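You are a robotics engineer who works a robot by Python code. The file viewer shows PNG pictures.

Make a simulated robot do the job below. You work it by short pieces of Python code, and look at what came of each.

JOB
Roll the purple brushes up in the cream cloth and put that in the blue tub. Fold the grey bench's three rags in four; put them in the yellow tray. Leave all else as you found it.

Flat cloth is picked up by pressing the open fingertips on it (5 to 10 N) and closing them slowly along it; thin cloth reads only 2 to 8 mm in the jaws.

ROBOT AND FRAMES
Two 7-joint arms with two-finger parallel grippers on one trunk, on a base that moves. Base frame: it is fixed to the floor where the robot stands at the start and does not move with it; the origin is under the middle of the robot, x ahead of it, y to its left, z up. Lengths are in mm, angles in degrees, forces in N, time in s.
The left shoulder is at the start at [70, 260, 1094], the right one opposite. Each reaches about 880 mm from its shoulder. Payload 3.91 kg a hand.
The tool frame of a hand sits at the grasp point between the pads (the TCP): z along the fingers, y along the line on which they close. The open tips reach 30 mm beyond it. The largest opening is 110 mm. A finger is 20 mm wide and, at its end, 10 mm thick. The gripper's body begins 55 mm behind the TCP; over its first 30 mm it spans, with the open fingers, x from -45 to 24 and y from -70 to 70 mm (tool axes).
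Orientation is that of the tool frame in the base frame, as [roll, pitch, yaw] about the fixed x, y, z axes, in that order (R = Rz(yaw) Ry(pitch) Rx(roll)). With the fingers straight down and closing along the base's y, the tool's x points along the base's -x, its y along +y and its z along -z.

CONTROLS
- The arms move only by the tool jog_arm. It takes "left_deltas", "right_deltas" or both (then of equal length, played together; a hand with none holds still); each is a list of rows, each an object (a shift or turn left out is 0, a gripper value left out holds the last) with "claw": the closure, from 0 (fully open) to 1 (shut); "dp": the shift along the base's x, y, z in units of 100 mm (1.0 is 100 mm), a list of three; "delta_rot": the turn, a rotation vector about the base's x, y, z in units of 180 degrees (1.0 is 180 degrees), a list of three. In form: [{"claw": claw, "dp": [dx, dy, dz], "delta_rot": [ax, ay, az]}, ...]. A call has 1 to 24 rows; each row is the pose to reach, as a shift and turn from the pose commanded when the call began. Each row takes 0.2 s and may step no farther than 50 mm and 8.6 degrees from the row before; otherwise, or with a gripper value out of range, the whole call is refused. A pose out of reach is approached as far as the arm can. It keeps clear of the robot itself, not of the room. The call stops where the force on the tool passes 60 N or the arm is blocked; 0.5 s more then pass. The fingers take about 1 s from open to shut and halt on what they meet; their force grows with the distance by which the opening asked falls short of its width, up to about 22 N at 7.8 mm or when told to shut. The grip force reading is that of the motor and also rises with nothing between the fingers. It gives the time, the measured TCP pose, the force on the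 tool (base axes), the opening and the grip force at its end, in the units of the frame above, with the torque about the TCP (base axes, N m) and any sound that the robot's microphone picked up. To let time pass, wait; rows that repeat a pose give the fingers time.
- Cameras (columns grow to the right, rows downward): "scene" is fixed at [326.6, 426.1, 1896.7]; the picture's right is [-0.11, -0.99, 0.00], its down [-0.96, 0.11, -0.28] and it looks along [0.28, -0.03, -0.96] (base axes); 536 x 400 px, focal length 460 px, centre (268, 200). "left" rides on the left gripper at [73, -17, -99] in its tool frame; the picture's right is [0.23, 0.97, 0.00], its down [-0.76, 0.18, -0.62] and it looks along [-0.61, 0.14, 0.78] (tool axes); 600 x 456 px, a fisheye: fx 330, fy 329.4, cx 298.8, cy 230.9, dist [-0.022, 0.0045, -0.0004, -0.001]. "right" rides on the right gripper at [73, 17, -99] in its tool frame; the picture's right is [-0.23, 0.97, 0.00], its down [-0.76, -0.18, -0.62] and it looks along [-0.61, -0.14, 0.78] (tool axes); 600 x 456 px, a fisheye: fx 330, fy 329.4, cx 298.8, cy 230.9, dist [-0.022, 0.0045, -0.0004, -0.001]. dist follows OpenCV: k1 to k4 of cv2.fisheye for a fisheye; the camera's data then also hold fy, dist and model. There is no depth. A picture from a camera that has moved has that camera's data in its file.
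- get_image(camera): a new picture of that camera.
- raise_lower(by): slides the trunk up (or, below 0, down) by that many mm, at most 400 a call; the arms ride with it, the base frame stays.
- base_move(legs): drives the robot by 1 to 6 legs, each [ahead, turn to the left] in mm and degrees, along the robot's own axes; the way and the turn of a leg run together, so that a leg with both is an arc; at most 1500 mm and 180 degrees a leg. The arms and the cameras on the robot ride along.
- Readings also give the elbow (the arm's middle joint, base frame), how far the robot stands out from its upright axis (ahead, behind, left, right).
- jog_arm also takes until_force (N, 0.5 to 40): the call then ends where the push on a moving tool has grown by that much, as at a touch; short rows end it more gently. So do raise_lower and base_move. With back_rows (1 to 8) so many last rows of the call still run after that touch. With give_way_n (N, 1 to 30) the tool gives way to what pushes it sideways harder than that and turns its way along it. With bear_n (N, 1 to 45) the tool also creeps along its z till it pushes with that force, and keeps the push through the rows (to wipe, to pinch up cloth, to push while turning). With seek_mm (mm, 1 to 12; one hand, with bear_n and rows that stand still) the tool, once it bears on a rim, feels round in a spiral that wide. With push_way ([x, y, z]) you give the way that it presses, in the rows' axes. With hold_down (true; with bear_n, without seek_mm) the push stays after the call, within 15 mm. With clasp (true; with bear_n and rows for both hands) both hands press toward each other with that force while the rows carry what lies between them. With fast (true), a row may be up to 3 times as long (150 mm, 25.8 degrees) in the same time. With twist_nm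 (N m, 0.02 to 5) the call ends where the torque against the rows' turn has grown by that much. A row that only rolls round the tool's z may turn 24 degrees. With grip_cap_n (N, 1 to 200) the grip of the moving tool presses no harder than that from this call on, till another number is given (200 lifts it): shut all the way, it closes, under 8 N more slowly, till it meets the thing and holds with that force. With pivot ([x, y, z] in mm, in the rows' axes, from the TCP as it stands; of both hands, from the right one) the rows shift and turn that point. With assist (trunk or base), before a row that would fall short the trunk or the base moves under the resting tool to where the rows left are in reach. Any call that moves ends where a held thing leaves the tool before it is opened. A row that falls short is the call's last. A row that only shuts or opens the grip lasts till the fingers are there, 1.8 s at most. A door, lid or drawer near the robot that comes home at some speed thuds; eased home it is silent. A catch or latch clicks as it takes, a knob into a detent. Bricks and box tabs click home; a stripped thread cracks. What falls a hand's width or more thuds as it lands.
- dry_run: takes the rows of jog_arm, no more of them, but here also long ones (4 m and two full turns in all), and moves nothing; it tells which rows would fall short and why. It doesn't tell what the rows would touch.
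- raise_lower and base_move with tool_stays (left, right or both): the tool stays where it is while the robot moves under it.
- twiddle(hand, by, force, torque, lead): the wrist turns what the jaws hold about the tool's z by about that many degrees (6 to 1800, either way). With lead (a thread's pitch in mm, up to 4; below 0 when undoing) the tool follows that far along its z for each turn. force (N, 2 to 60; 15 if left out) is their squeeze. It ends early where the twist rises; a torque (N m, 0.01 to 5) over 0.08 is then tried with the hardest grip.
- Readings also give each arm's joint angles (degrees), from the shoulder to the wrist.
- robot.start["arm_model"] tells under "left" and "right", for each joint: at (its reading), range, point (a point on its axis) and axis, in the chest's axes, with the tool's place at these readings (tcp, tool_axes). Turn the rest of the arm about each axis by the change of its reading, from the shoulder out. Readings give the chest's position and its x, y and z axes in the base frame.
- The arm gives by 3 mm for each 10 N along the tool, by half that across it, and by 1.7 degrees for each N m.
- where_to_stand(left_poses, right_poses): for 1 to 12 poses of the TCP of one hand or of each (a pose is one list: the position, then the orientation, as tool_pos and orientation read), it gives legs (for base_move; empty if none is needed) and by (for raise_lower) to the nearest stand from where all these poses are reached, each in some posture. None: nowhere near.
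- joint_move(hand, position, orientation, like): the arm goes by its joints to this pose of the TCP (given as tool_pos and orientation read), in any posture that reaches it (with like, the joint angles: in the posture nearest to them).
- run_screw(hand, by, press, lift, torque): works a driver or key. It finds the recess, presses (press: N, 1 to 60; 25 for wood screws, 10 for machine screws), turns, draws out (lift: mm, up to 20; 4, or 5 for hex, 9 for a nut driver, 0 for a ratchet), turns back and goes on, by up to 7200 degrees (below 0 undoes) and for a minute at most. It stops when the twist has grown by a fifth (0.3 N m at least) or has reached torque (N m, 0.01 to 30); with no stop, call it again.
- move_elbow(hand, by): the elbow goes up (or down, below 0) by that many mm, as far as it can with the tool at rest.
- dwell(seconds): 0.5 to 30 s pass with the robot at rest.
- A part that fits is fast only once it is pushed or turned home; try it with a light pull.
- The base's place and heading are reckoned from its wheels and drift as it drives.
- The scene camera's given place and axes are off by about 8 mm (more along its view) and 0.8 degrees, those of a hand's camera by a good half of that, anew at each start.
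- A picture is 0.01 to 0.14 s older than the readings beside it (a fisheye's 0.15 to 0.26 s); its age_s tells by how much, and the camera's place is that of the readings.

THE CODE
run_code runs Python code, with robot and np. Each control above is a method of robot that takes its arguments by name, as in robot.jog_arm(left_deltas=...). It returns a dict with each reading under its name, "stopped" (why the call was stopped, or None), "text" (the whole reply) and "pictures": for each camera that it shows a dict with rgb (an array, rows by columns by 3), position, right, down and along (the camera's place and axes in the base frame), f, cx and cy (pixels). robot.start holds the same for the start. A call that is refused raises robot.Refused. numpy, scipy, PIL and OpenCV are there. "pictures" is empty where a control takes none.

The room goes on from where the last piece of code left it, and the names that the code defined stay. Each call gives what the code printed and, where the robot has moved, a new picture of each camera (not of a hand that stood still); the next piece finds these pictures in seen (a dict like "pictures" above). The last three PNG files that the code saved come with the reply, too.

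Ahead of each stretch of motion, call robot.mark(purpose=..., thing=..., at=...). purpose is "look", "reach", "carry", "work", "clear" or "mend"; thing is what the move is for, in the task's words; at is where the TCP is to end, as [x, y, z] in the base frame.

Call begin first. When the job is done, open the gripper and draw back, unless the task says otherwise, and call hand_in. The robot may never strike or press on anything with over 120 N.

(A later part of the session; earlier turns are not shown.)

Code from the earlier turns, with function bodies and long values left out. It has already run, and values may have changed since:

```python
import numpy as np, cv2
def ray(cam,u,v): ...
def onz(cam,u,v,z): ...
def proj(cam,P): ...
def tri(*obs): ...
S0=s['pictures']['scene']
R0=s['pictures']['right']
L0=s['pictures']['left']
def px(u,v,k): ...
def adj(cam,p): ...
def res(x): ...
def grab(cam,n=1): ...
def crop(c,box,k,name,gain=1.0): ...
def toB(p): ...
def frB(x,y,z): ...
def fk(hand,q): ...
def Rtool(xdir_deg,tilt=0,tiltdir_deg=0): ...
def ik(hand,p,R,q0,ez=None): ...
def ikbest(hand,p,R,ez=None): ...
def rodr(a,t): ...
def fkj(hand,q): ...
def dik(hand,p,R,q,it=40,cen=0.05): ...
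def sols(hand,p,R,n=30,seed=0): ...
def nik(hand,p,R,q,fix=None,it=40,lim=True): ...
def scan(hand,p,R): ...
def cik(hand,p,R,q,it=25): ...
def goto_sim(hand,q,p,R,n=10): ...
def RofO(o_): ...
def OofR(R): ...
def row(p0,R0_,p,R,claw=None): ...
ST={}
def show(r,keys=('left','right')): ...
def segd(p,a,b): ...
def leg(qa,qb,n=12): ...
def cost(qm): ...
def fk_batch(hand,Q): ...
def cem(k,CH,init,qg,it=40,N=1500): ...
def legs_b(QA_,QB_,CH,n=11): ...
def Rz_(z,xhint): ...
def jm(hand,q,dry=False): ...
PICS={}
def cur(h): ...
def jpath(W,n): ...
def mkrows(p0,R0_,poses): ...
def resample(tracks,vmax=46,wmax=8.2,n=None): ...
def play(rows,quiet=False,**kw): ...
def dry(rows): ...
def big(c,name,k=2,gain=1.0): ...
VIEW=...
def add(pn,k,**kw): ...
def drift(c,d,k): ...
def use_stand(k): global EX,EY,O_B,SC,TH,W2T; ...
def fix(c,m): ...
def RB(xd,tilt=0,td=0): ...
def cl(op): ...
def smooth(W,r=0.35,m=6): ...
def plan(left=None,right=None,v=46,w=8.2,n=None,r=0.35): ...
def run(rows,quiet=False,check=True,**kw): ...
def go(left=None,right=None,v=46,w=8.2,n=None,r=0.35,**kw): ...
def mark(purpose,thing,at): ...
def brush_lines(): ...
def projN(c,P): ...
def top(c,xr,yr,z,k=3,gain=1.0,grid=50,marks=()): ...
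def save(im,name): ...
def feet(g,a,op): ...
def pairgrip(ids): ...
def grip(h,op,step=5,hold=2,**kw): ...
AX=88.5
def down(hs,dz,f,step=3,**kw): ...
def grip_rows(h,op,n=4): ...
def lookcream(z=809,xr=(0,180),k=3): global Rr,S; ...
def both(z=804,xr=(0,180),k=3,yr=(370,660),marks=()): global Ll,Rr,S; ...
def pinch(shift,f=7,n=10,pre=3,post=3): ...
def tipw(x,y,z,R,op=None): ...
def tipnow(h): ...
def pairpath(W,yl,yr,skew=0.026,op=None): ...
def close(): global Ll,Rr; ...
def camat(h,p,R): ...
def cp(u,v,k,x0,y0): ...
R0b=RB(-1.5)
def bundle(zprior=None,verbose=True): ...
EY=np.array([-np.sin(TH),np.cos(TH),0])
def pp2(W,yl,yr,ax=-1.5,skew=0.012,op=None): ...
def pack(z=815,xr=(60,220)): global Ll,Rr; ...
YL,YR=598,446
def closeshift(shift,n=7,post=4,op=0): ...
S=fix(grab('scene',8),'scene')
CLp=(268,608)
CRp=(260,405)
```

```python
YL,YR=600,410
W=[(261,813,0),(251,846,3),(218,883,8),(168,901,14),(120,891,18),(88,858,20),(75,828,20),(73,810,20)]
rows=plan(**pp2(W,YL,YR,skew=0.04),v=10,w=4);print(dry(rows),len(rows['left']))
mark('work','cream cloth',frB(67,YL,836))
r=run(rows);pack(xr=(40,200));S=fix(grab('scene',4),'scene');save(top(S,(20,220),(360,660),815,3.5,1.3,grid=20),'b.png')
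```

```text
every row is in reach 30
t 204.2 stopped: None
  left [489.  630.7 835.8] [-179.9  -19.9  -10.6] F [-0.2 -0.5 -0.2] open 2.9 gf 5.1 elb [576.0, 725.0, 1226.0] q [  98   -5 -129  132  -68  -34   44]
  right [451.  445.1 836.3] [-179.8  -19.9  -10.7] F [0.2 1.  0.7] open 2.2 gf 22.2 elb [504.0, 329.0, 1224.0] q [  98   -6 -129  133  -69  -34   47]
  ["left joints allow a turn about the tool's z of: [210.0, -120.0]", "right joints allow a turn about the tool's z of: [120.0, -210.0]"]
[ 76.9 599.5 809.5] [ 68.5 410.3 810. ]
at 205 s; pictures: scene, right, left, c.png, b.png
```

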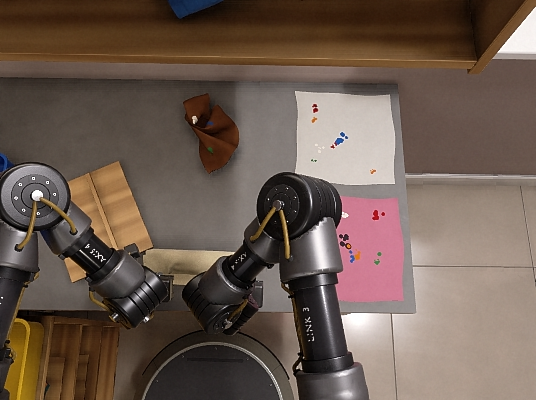

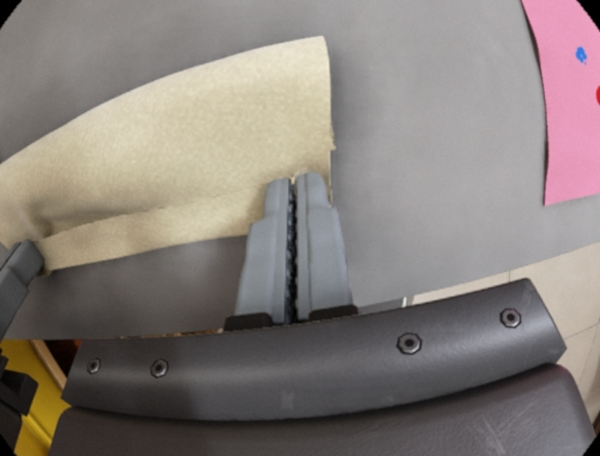

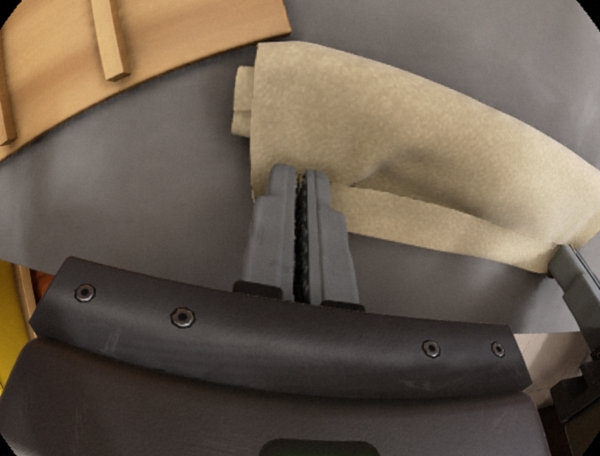

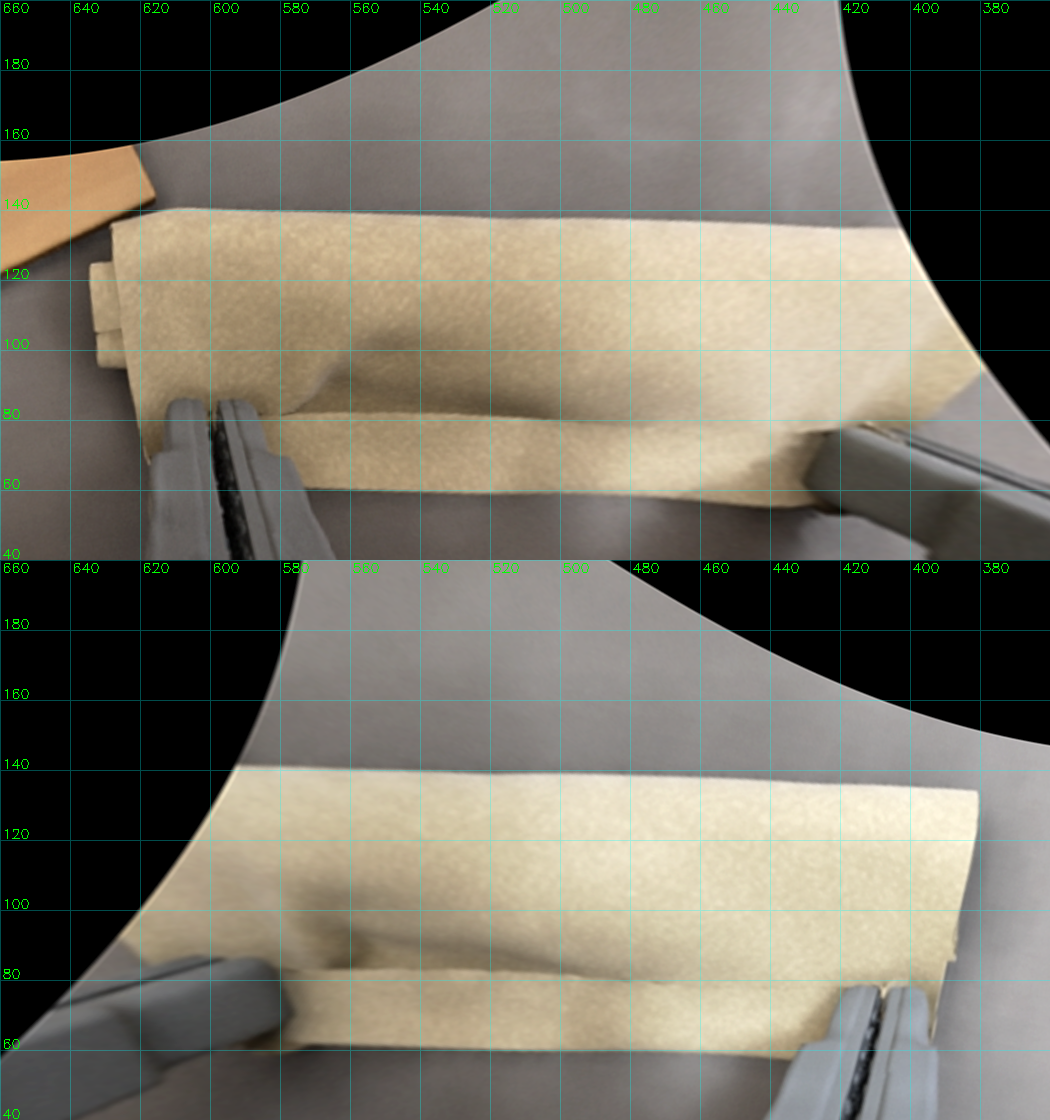

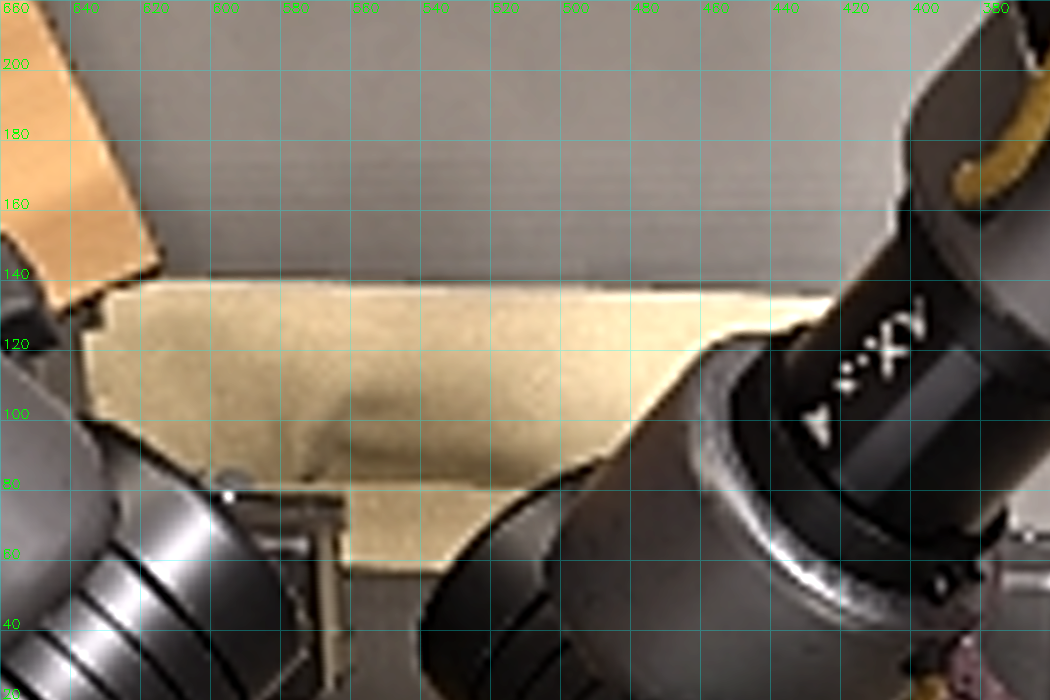

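```python
mark('clear','cream cloth',frB(70,YL,865))
Rt=RB(-1.5,20,-1.5)
r=go(left=[tipw(76,603,809,Rt,10),tipw(74,607,809,Rt,22),tipw(66,607,838,Rt,24)],right=[tipw(68,407,809.5,Rt,10),tipw(66,403,809.5,Rt,22),tipw(58,403,838,Rt,24)],v=4,r=0,quiet=True)
mark('reach','cream cloth',frB(116,517,833))
r=go(left=[tipw(90,590,860,RB(25,10,0),45),tipw(116,522,858,RB(AX),62)],right=[tipw(80,350,860,RB(-30,10,20),60),tipw(115,290,850,RB(-90,32,90),100)],v=22,w=8)
Ll=fix(grab('left',2),'left');Rr=fix(grab('right',3),'right');S=fix(grab('scene',3),'scene')
crop(Rr,(220,140,420,300),5,'a.png',1.1);save(np.vstack([top(S,(30,180),(360,660),815,3.5,1.3,grid=20),top(Ll,(30,180),(360,660),815,3.5,1.2,grid=20)]),'b.png')
```

```text
t 210.2 stopped: None
  left [525.  546.  885.6] [179.9   0.2  79.8] F [ 0.   0.4 -0.8] open 61.9 gf 0.2 elb [581.0, 753.0, 1251.0] q [ 101    0 -114  108  -64    3  106]
  right [484.5 302.6 874.5] [180.   32.2 -98.7] F [-0.5 -0.5 -0.2] open 100.1 gf 0.0 elb [317.0, 6.0, 1202.0] q [  96   54 -120  120  -38    6   61]
  ["left joints allow a turn about the tool's z of: [290.0, -70.0]", "right joints allow a turn about the tool's z of: [110.0, -230.0]"]
at 210 s; pictures: scene, right, left, a.png, b.png
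```

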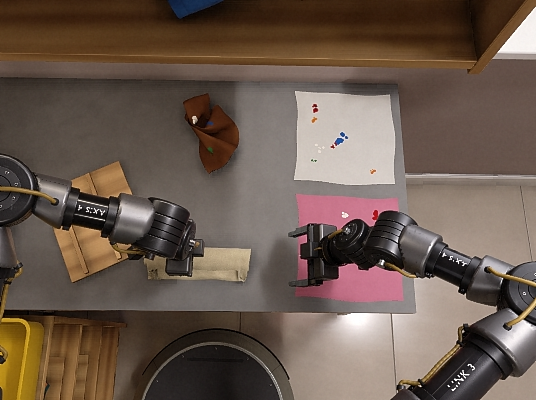

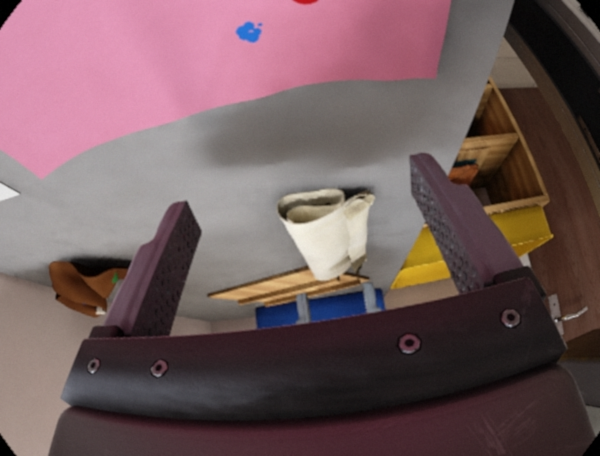

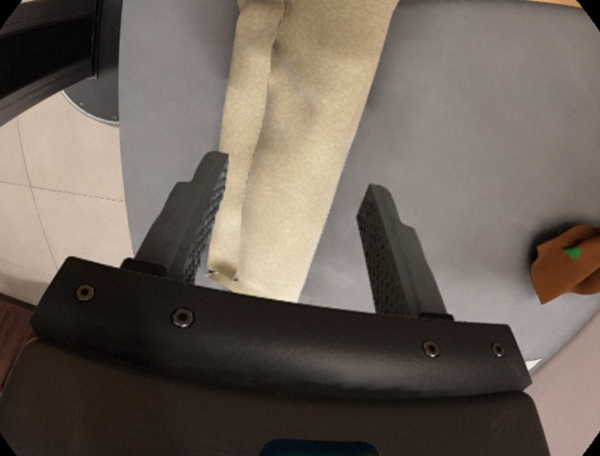

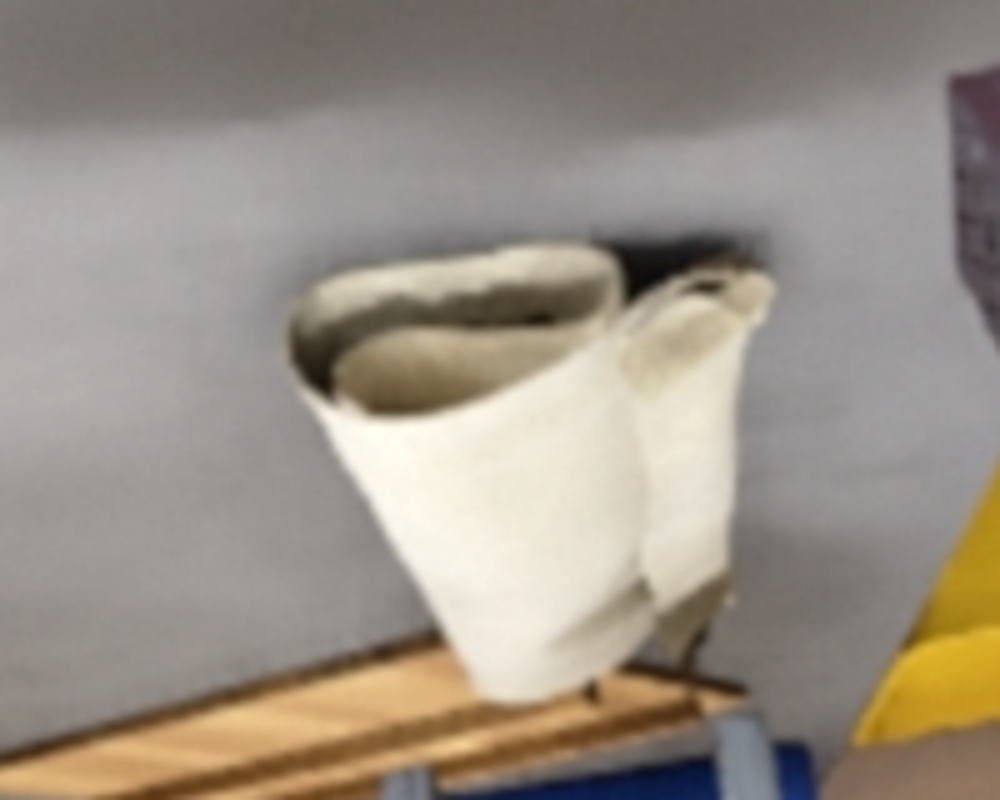

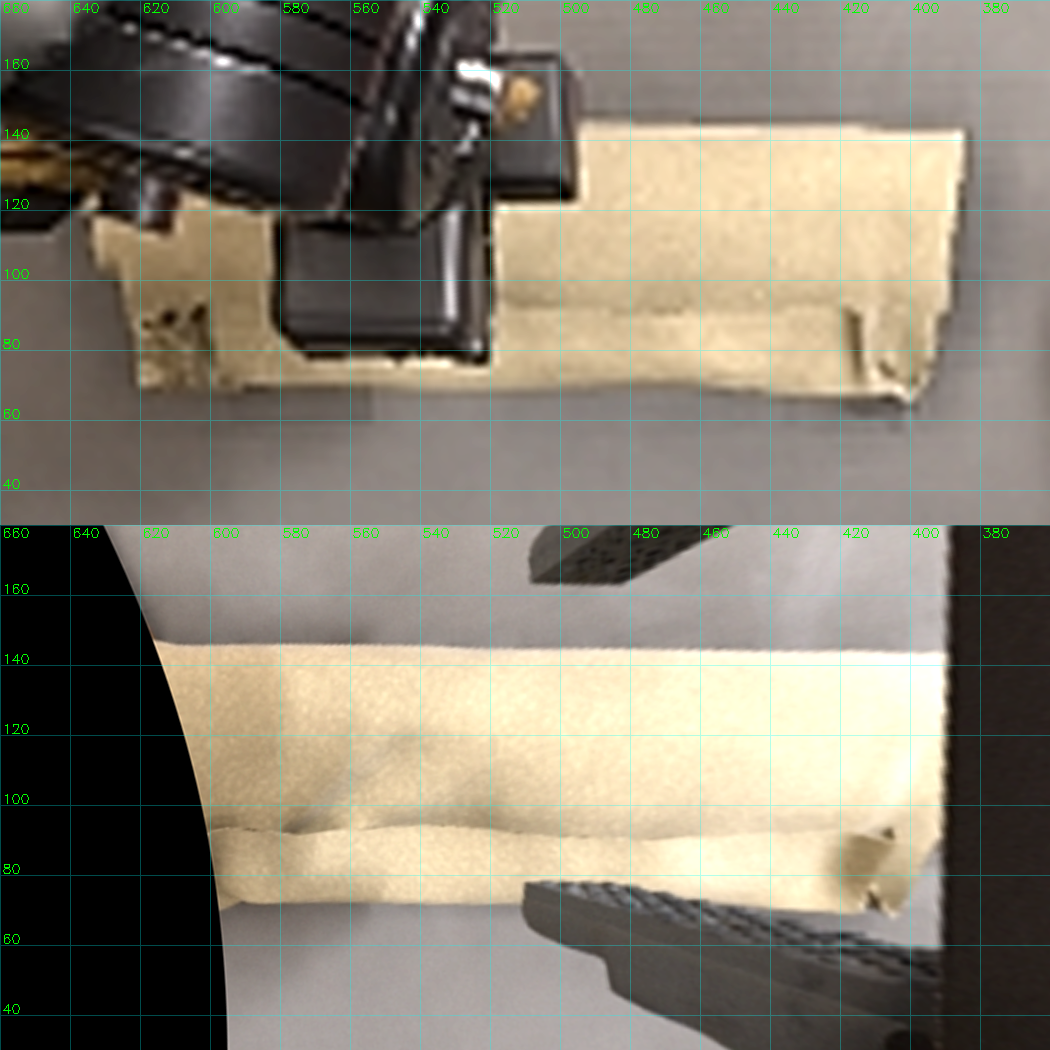

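```python
import inspect
S=fix(grab('scene',4),'scene');Ll=fix(grab('left',2),'left');Rr=fix(grab('right',2),'right')
save(cv2.resize(S['rgb'],None,fx=2.4,fy=2.4,interpolation=cv2.INTER_CUBIC),'a.png')
save(cv2.resize(Ll['rgb'],None,fx=2,fy=2,interpolation=cv2.INTER_CUBIC),'b.png')
save(cv2.resize(Rr['rgb'],None,fx=2,fy=2,interpolation=cv2.INTER_CUBIC),'c.png')
print(tipnow('left'),tipnow('right'))
print(toB(S['position']),toB(Ll['position']),toB(Rr['position']))
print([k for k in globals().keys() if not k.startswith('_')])
```

```text
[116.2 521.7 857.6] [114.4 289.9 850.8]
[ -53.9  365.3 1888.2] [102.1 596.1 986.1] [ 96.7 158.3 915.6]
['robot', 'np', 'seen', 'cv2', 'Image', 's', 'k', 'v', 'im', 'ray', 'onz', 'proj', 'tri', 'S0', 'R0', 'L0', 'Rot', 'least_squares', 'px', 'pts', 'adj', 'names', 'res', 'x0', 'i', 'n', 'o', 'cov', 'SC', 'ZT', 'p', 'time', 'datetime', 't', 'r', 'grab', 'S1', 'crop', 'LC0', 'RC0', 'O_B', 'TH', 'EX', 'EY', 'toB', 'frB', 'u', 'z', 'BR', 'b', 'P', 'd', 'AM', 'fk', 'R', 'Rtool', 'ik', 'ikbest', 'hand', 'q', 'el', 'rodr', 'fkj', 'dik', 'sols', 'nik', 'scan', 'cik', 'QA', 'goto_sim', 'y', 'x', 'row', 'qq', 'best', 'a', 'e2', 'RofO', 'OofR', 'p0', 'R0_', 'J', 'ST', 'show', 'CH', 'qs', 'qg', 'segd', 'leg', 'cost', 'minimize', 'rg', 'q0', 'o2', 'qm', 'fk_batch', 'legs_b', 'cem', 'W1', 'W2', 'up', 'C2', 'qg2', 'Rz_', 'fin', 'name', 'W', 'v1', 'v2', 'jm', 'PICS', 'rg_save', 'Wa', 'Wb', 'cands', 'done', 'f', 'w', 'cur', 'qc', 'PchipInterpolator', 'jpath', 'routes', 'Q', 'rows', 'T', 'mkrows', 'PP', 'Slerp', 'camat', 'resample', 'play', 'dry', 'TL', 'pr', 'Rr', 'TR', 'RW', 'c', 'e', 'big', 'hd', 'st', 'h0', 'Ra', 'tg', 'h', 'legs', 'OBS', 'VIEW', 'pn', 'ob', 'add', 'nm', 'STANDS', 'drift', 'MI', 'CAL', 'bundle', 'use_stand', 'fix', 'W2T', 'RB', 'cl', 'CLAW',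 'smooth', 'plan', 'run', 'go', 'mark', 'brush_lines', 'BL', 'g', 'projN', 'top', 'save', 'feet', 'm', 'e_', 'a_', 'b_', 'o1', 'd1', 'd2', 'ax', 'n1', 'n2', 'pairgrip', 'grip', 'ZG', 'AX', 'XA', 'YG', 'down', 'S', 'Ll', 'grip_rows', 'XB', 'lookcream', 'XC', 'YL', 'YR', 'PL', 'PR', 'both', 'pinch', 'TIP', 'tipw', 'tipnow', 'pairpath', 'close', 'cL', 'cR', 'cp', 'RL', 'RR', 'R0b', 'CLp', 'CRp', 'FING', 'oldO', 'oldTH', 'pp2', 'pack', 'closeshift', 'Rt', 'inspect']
at 210 s; pictures: a.png, b.png, c.png
```

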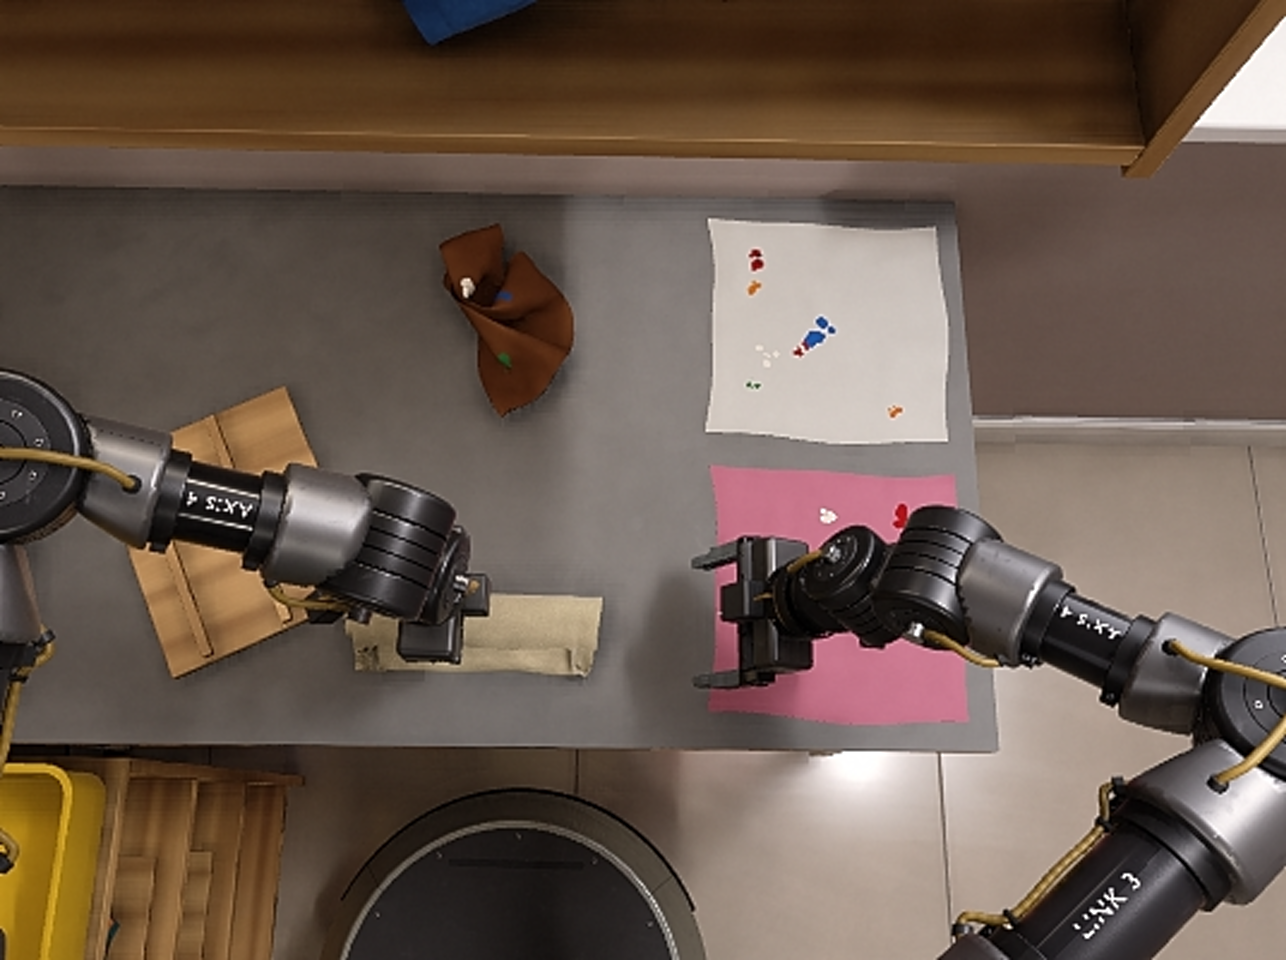

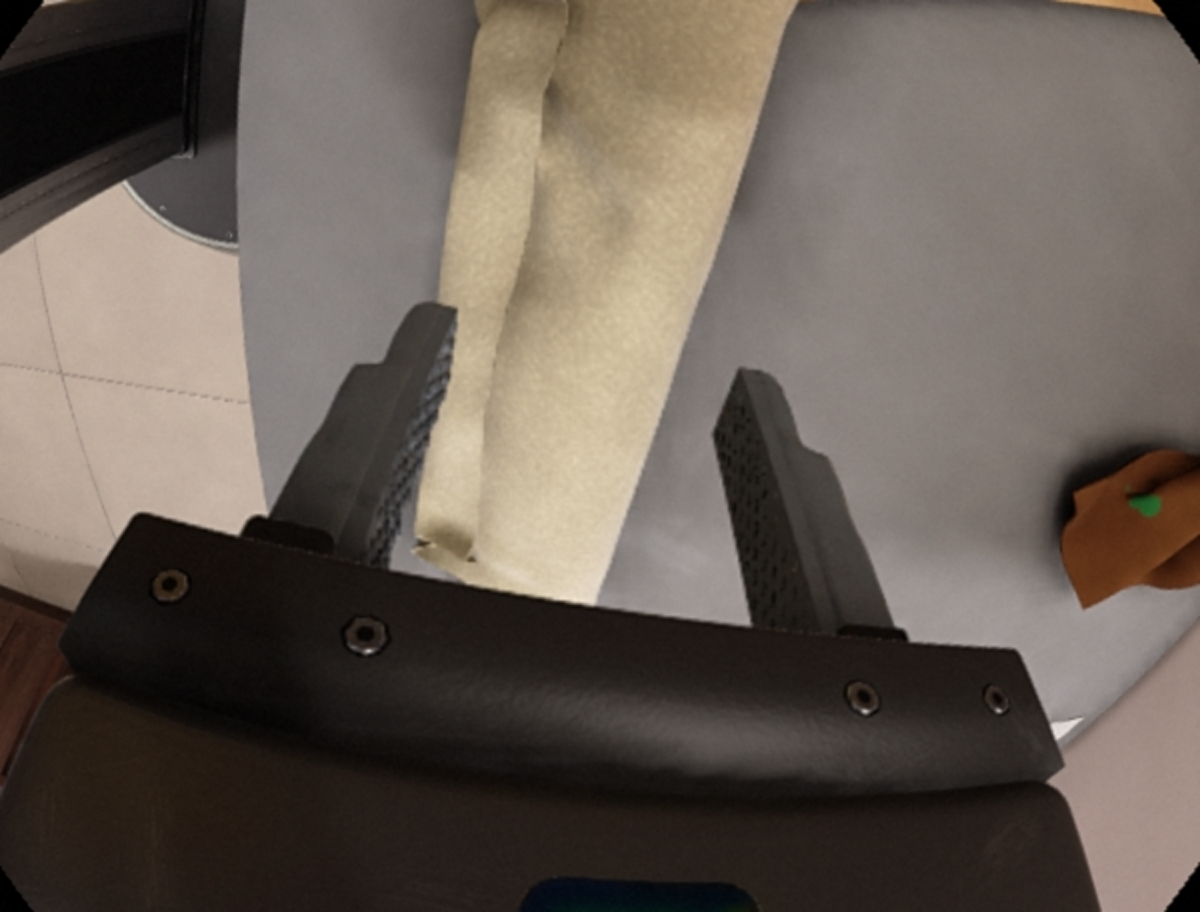

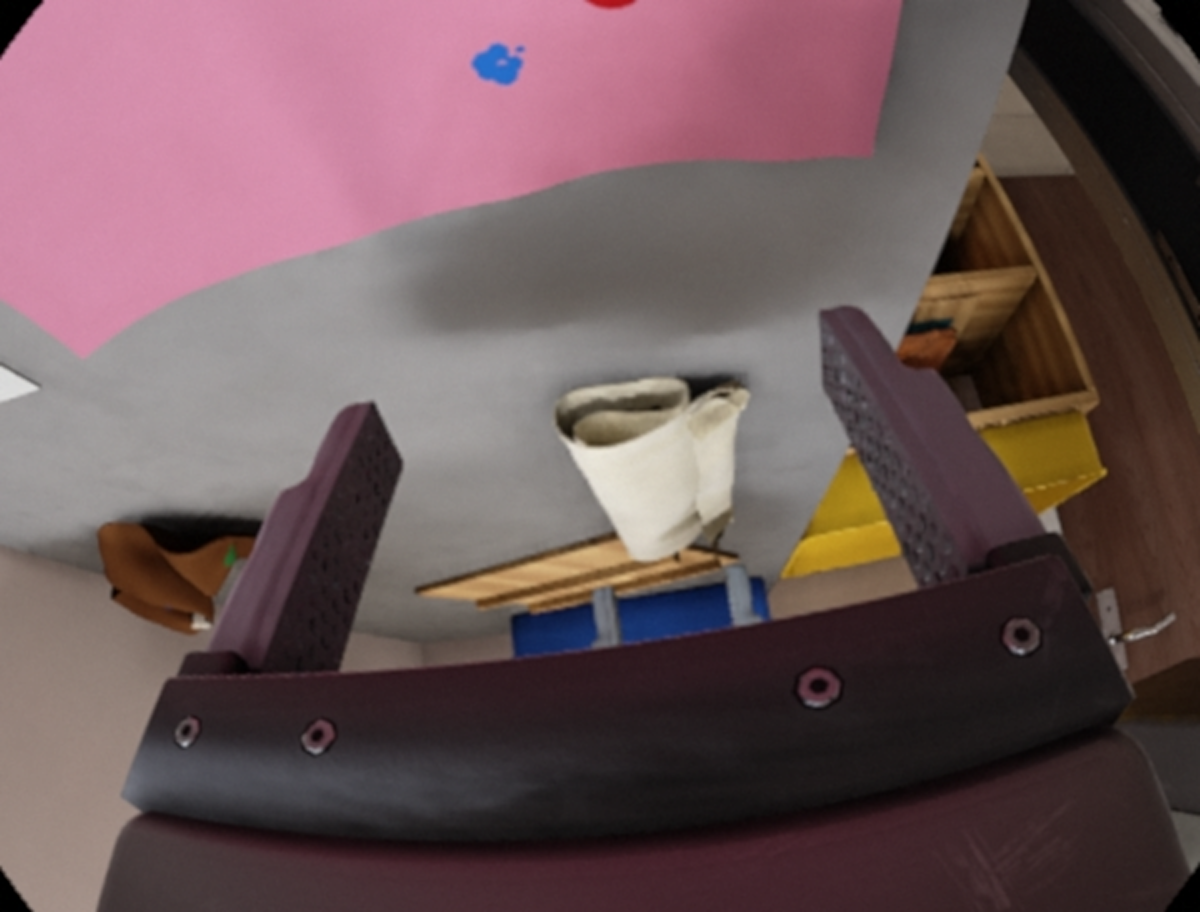

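```python
Rr=fix(grab('right',6),'right');Ll=fix(grab('left',4),'left')
crop(Rr,(260,170,400,300),8,'a.png')
save(np.vstack([top(c,(40,180),(360,660),808,3.5,1.1,grid=20) for c in(Ll,S)]),'b.png')
```

```text
at 210 s; pictures: a.png, b.png
```

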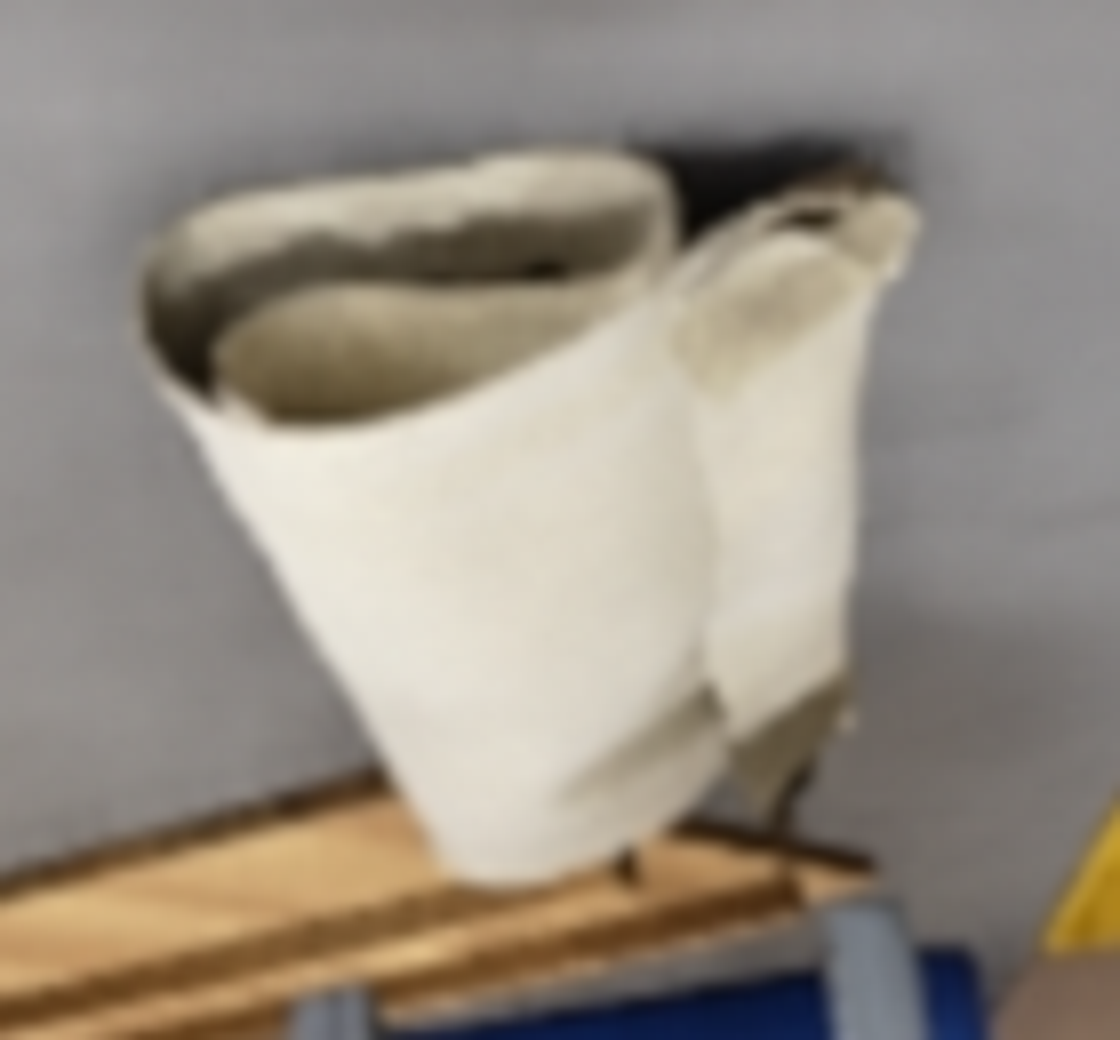

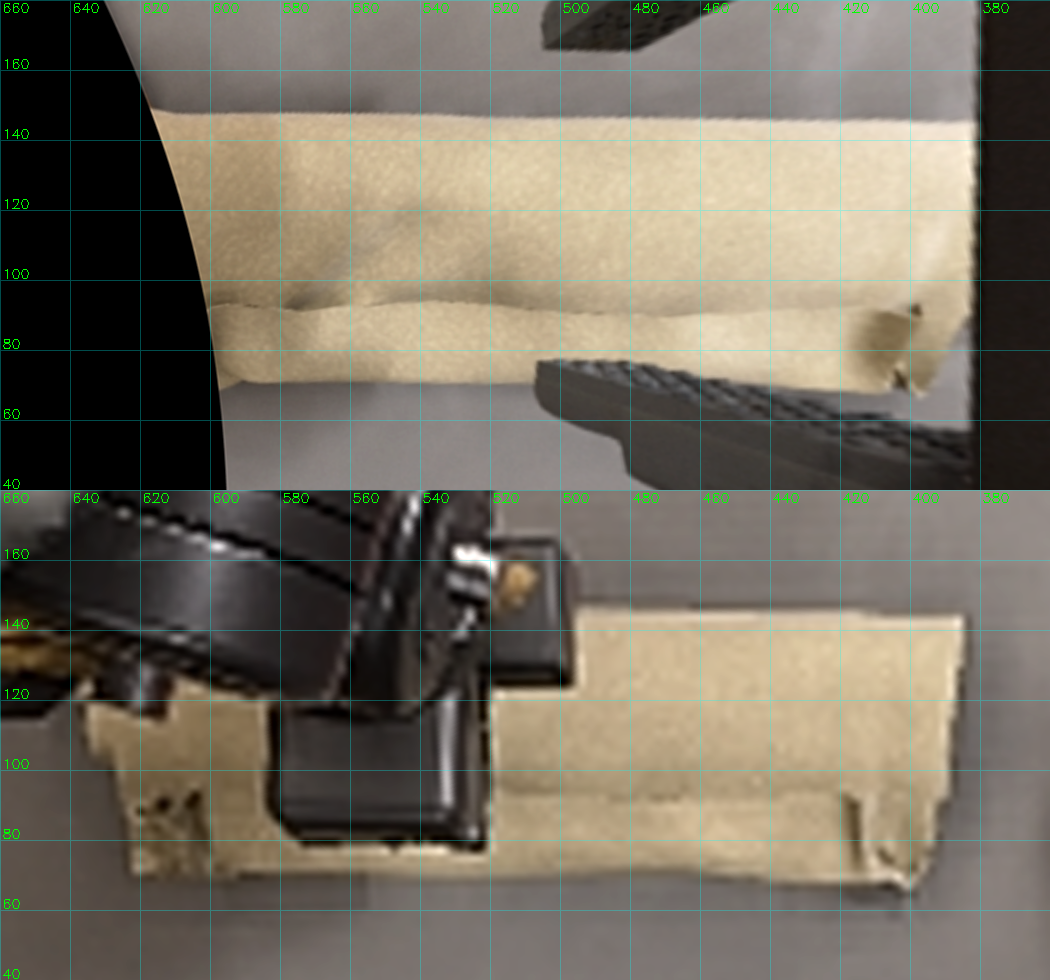

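```python
print(type(PICS), list(PICS.keys()) if isinstance(PICS,dict) else len(PICS)); print({k:(v[1],v[2],toB(v[0]['position']).round()) for k,v in VIEW.items()})
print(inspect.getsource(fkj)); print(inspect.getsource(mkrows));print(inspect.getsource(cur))
print({k:v for k,v in ST.items() if k not in('text',)})
save(cv2.resize(S0['rgb'],None,fx=2.4,fy=2.4,interpolation=cv2.INTER_CUBIC),'a.png')
save(np.hstack([L0['rgb'],R0['rgb']]),'b.png')
```

```text
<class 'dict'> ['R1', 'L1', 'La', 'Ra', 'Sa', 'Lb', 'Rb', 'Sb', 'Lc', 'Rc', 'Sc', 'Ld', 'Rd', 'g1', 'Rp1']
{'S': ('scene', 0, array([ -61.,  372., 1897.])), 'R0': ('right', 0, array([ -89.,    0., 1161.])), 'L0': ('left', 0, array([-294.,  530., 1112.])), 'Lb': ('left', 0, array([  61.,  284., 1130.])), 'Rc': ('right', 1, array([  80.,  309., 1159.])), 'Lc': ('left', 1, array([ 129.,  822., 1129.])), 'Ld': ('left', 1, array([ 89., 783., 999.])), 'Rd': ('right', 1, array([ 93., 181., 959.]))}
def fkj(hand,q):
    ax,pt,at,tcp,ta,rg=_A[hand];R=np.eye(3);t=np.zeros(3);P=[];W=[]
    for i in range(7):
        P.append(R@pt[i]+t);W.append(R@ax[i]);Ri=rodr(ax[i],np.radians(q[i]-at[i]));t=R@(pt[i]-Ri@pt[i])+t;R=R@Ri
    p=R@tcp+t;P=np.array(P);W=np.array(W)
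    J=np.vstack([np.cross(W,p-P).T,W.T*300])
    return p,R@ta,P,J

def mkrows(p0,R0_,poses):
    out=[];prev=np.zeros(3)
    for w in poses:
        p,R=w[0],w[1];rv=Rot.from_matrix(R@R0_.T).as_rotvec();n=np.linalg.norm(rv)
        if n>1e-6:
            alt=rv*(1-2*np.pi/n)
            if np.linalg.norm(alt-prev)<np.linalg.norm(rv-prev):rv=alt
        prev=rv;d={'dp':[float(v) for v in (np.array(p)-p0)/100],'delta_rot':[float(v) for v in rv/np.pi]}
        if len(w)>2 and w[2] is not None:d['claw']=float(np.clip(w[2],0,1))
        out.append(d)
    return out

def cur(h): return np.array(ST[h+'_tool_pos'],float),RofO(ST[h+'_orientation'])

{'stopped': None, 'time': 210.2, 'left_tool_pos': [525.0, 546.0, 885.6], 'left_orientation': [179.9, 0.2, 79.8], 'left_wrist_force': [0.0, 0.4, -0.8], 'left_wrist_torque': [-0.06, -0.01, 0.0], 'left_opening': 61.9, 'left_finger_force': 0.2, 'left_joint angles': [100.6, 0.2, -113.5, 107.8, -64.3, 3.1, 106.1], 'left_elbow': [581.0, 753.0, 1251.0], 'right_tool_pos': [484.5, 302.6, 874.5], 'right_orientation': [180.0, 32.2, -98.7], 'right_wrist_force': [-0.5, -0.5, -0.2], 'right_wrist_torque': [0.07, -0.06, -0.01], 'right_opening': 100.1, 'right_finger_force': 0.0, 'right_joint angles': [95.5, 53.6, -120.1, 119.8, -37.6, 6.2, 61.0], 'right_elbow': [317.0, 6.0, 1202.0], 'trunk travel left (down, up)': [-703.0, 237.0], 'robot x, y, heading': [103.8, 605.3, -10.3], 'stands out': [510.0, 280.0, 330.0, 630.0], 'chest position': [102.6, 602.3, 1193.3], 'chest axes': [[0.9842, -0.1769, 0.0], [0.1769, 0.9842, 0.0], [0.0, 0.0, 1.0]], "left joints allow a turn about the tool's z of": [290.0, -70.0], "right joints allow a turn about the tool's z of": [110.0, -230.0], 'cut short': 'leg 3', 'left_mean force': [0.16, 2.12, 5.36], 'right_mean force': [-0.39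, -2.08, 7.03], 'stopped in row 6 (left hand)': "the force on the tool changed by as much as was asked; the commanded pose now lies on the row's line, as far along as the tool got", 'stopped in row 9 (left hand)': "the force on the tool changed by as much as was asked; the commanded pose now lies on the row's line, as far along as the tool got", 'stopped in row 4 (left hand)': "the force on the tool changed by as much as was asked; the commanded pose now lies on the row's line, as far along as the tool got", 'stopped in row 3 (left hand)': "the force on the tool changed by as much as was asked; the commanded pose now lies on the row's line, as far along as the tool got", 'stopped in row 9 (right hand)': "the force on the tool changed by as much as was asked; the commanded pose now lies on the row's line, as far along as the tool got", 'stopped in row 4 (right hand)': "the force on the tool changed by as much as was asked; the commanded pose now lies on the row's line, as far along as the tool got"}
at 210 s; pictures: a.png, b.png
```

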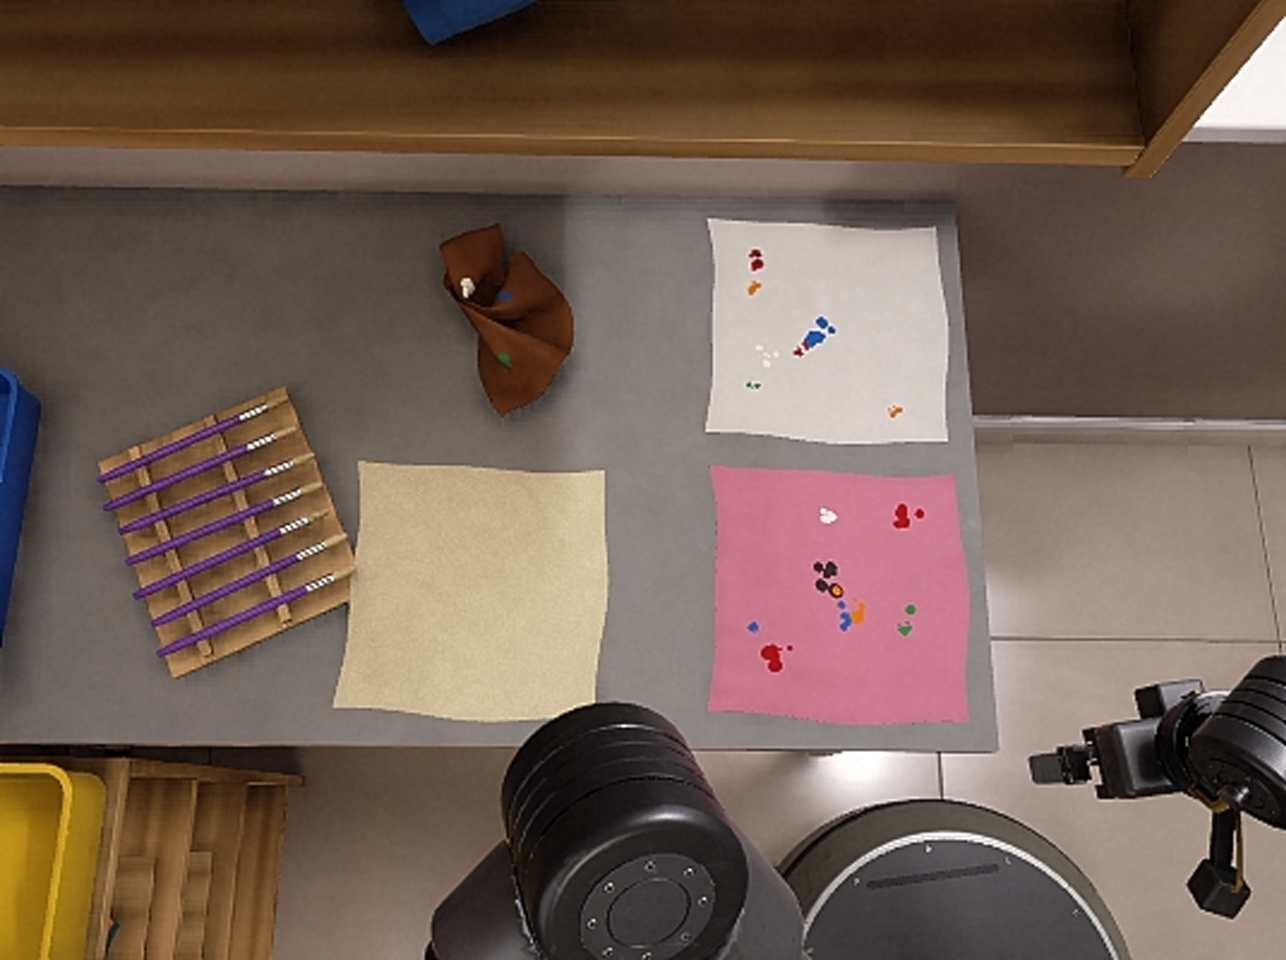

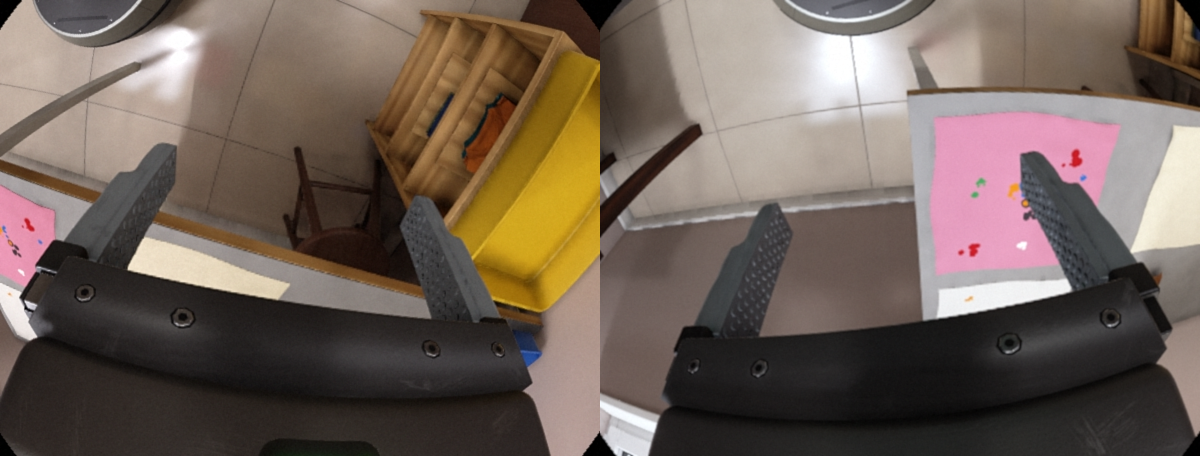

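```python
ks=list(PICS.keys())
ims=[]
for k_ in ks:
    c=PICS[k_]
    if not isinstance(c,dict) or 'rgb' not in c: print(k_,type(c)); continue
    im=cv2.resize(c['rgb'],(480,365)).copy();cv2.putText(im,k_,(5,25),0,0.9,(0,255,0),2);ims.append(im)
while len(ims)%4: ims.append(np.zeros_like(ims[0]))
save(np.vstack([np.hstack(ims[i:i+4]) for i in range(0,len(ims),4)]),'a.png')
```

```text
at 210 s; pictures: a.png
```

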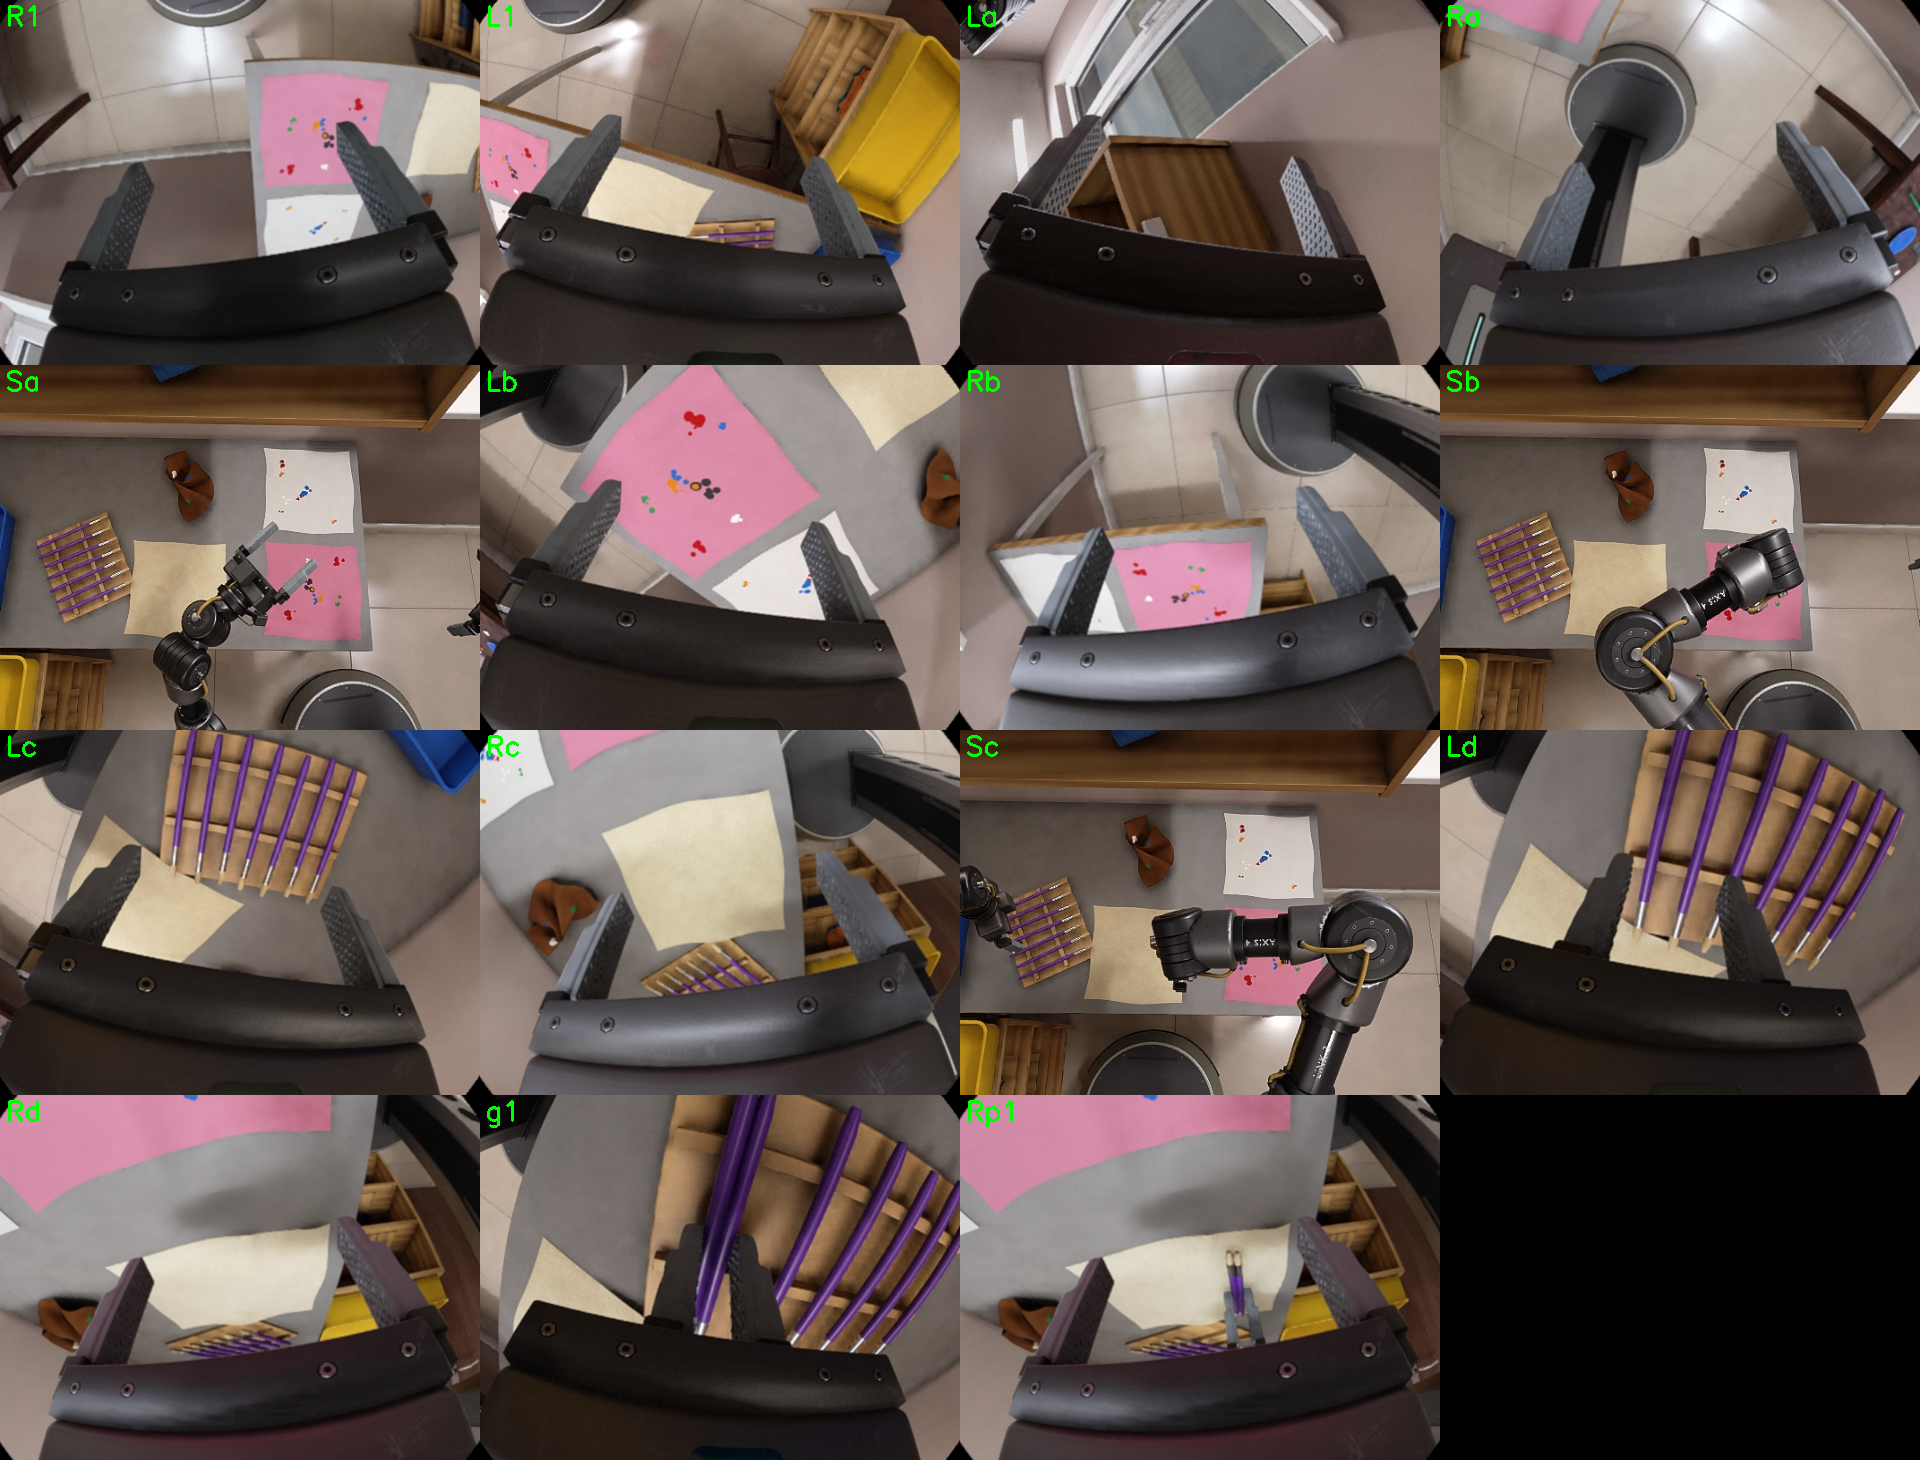

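```python
Lc=fix(PICS['Lc'],'left');Sx=fix(S0,'scene')
crop(Lc,(460,0,600,110),8,'a.png',2.0)
crop(Sx,(0,140,60,280),8,'b.png',1.6)
crop(Rr,(240,270,400,340),8,'c.png',1.3)
```

```text
at 210 s; pictures: a.png, b.png, c.png
```

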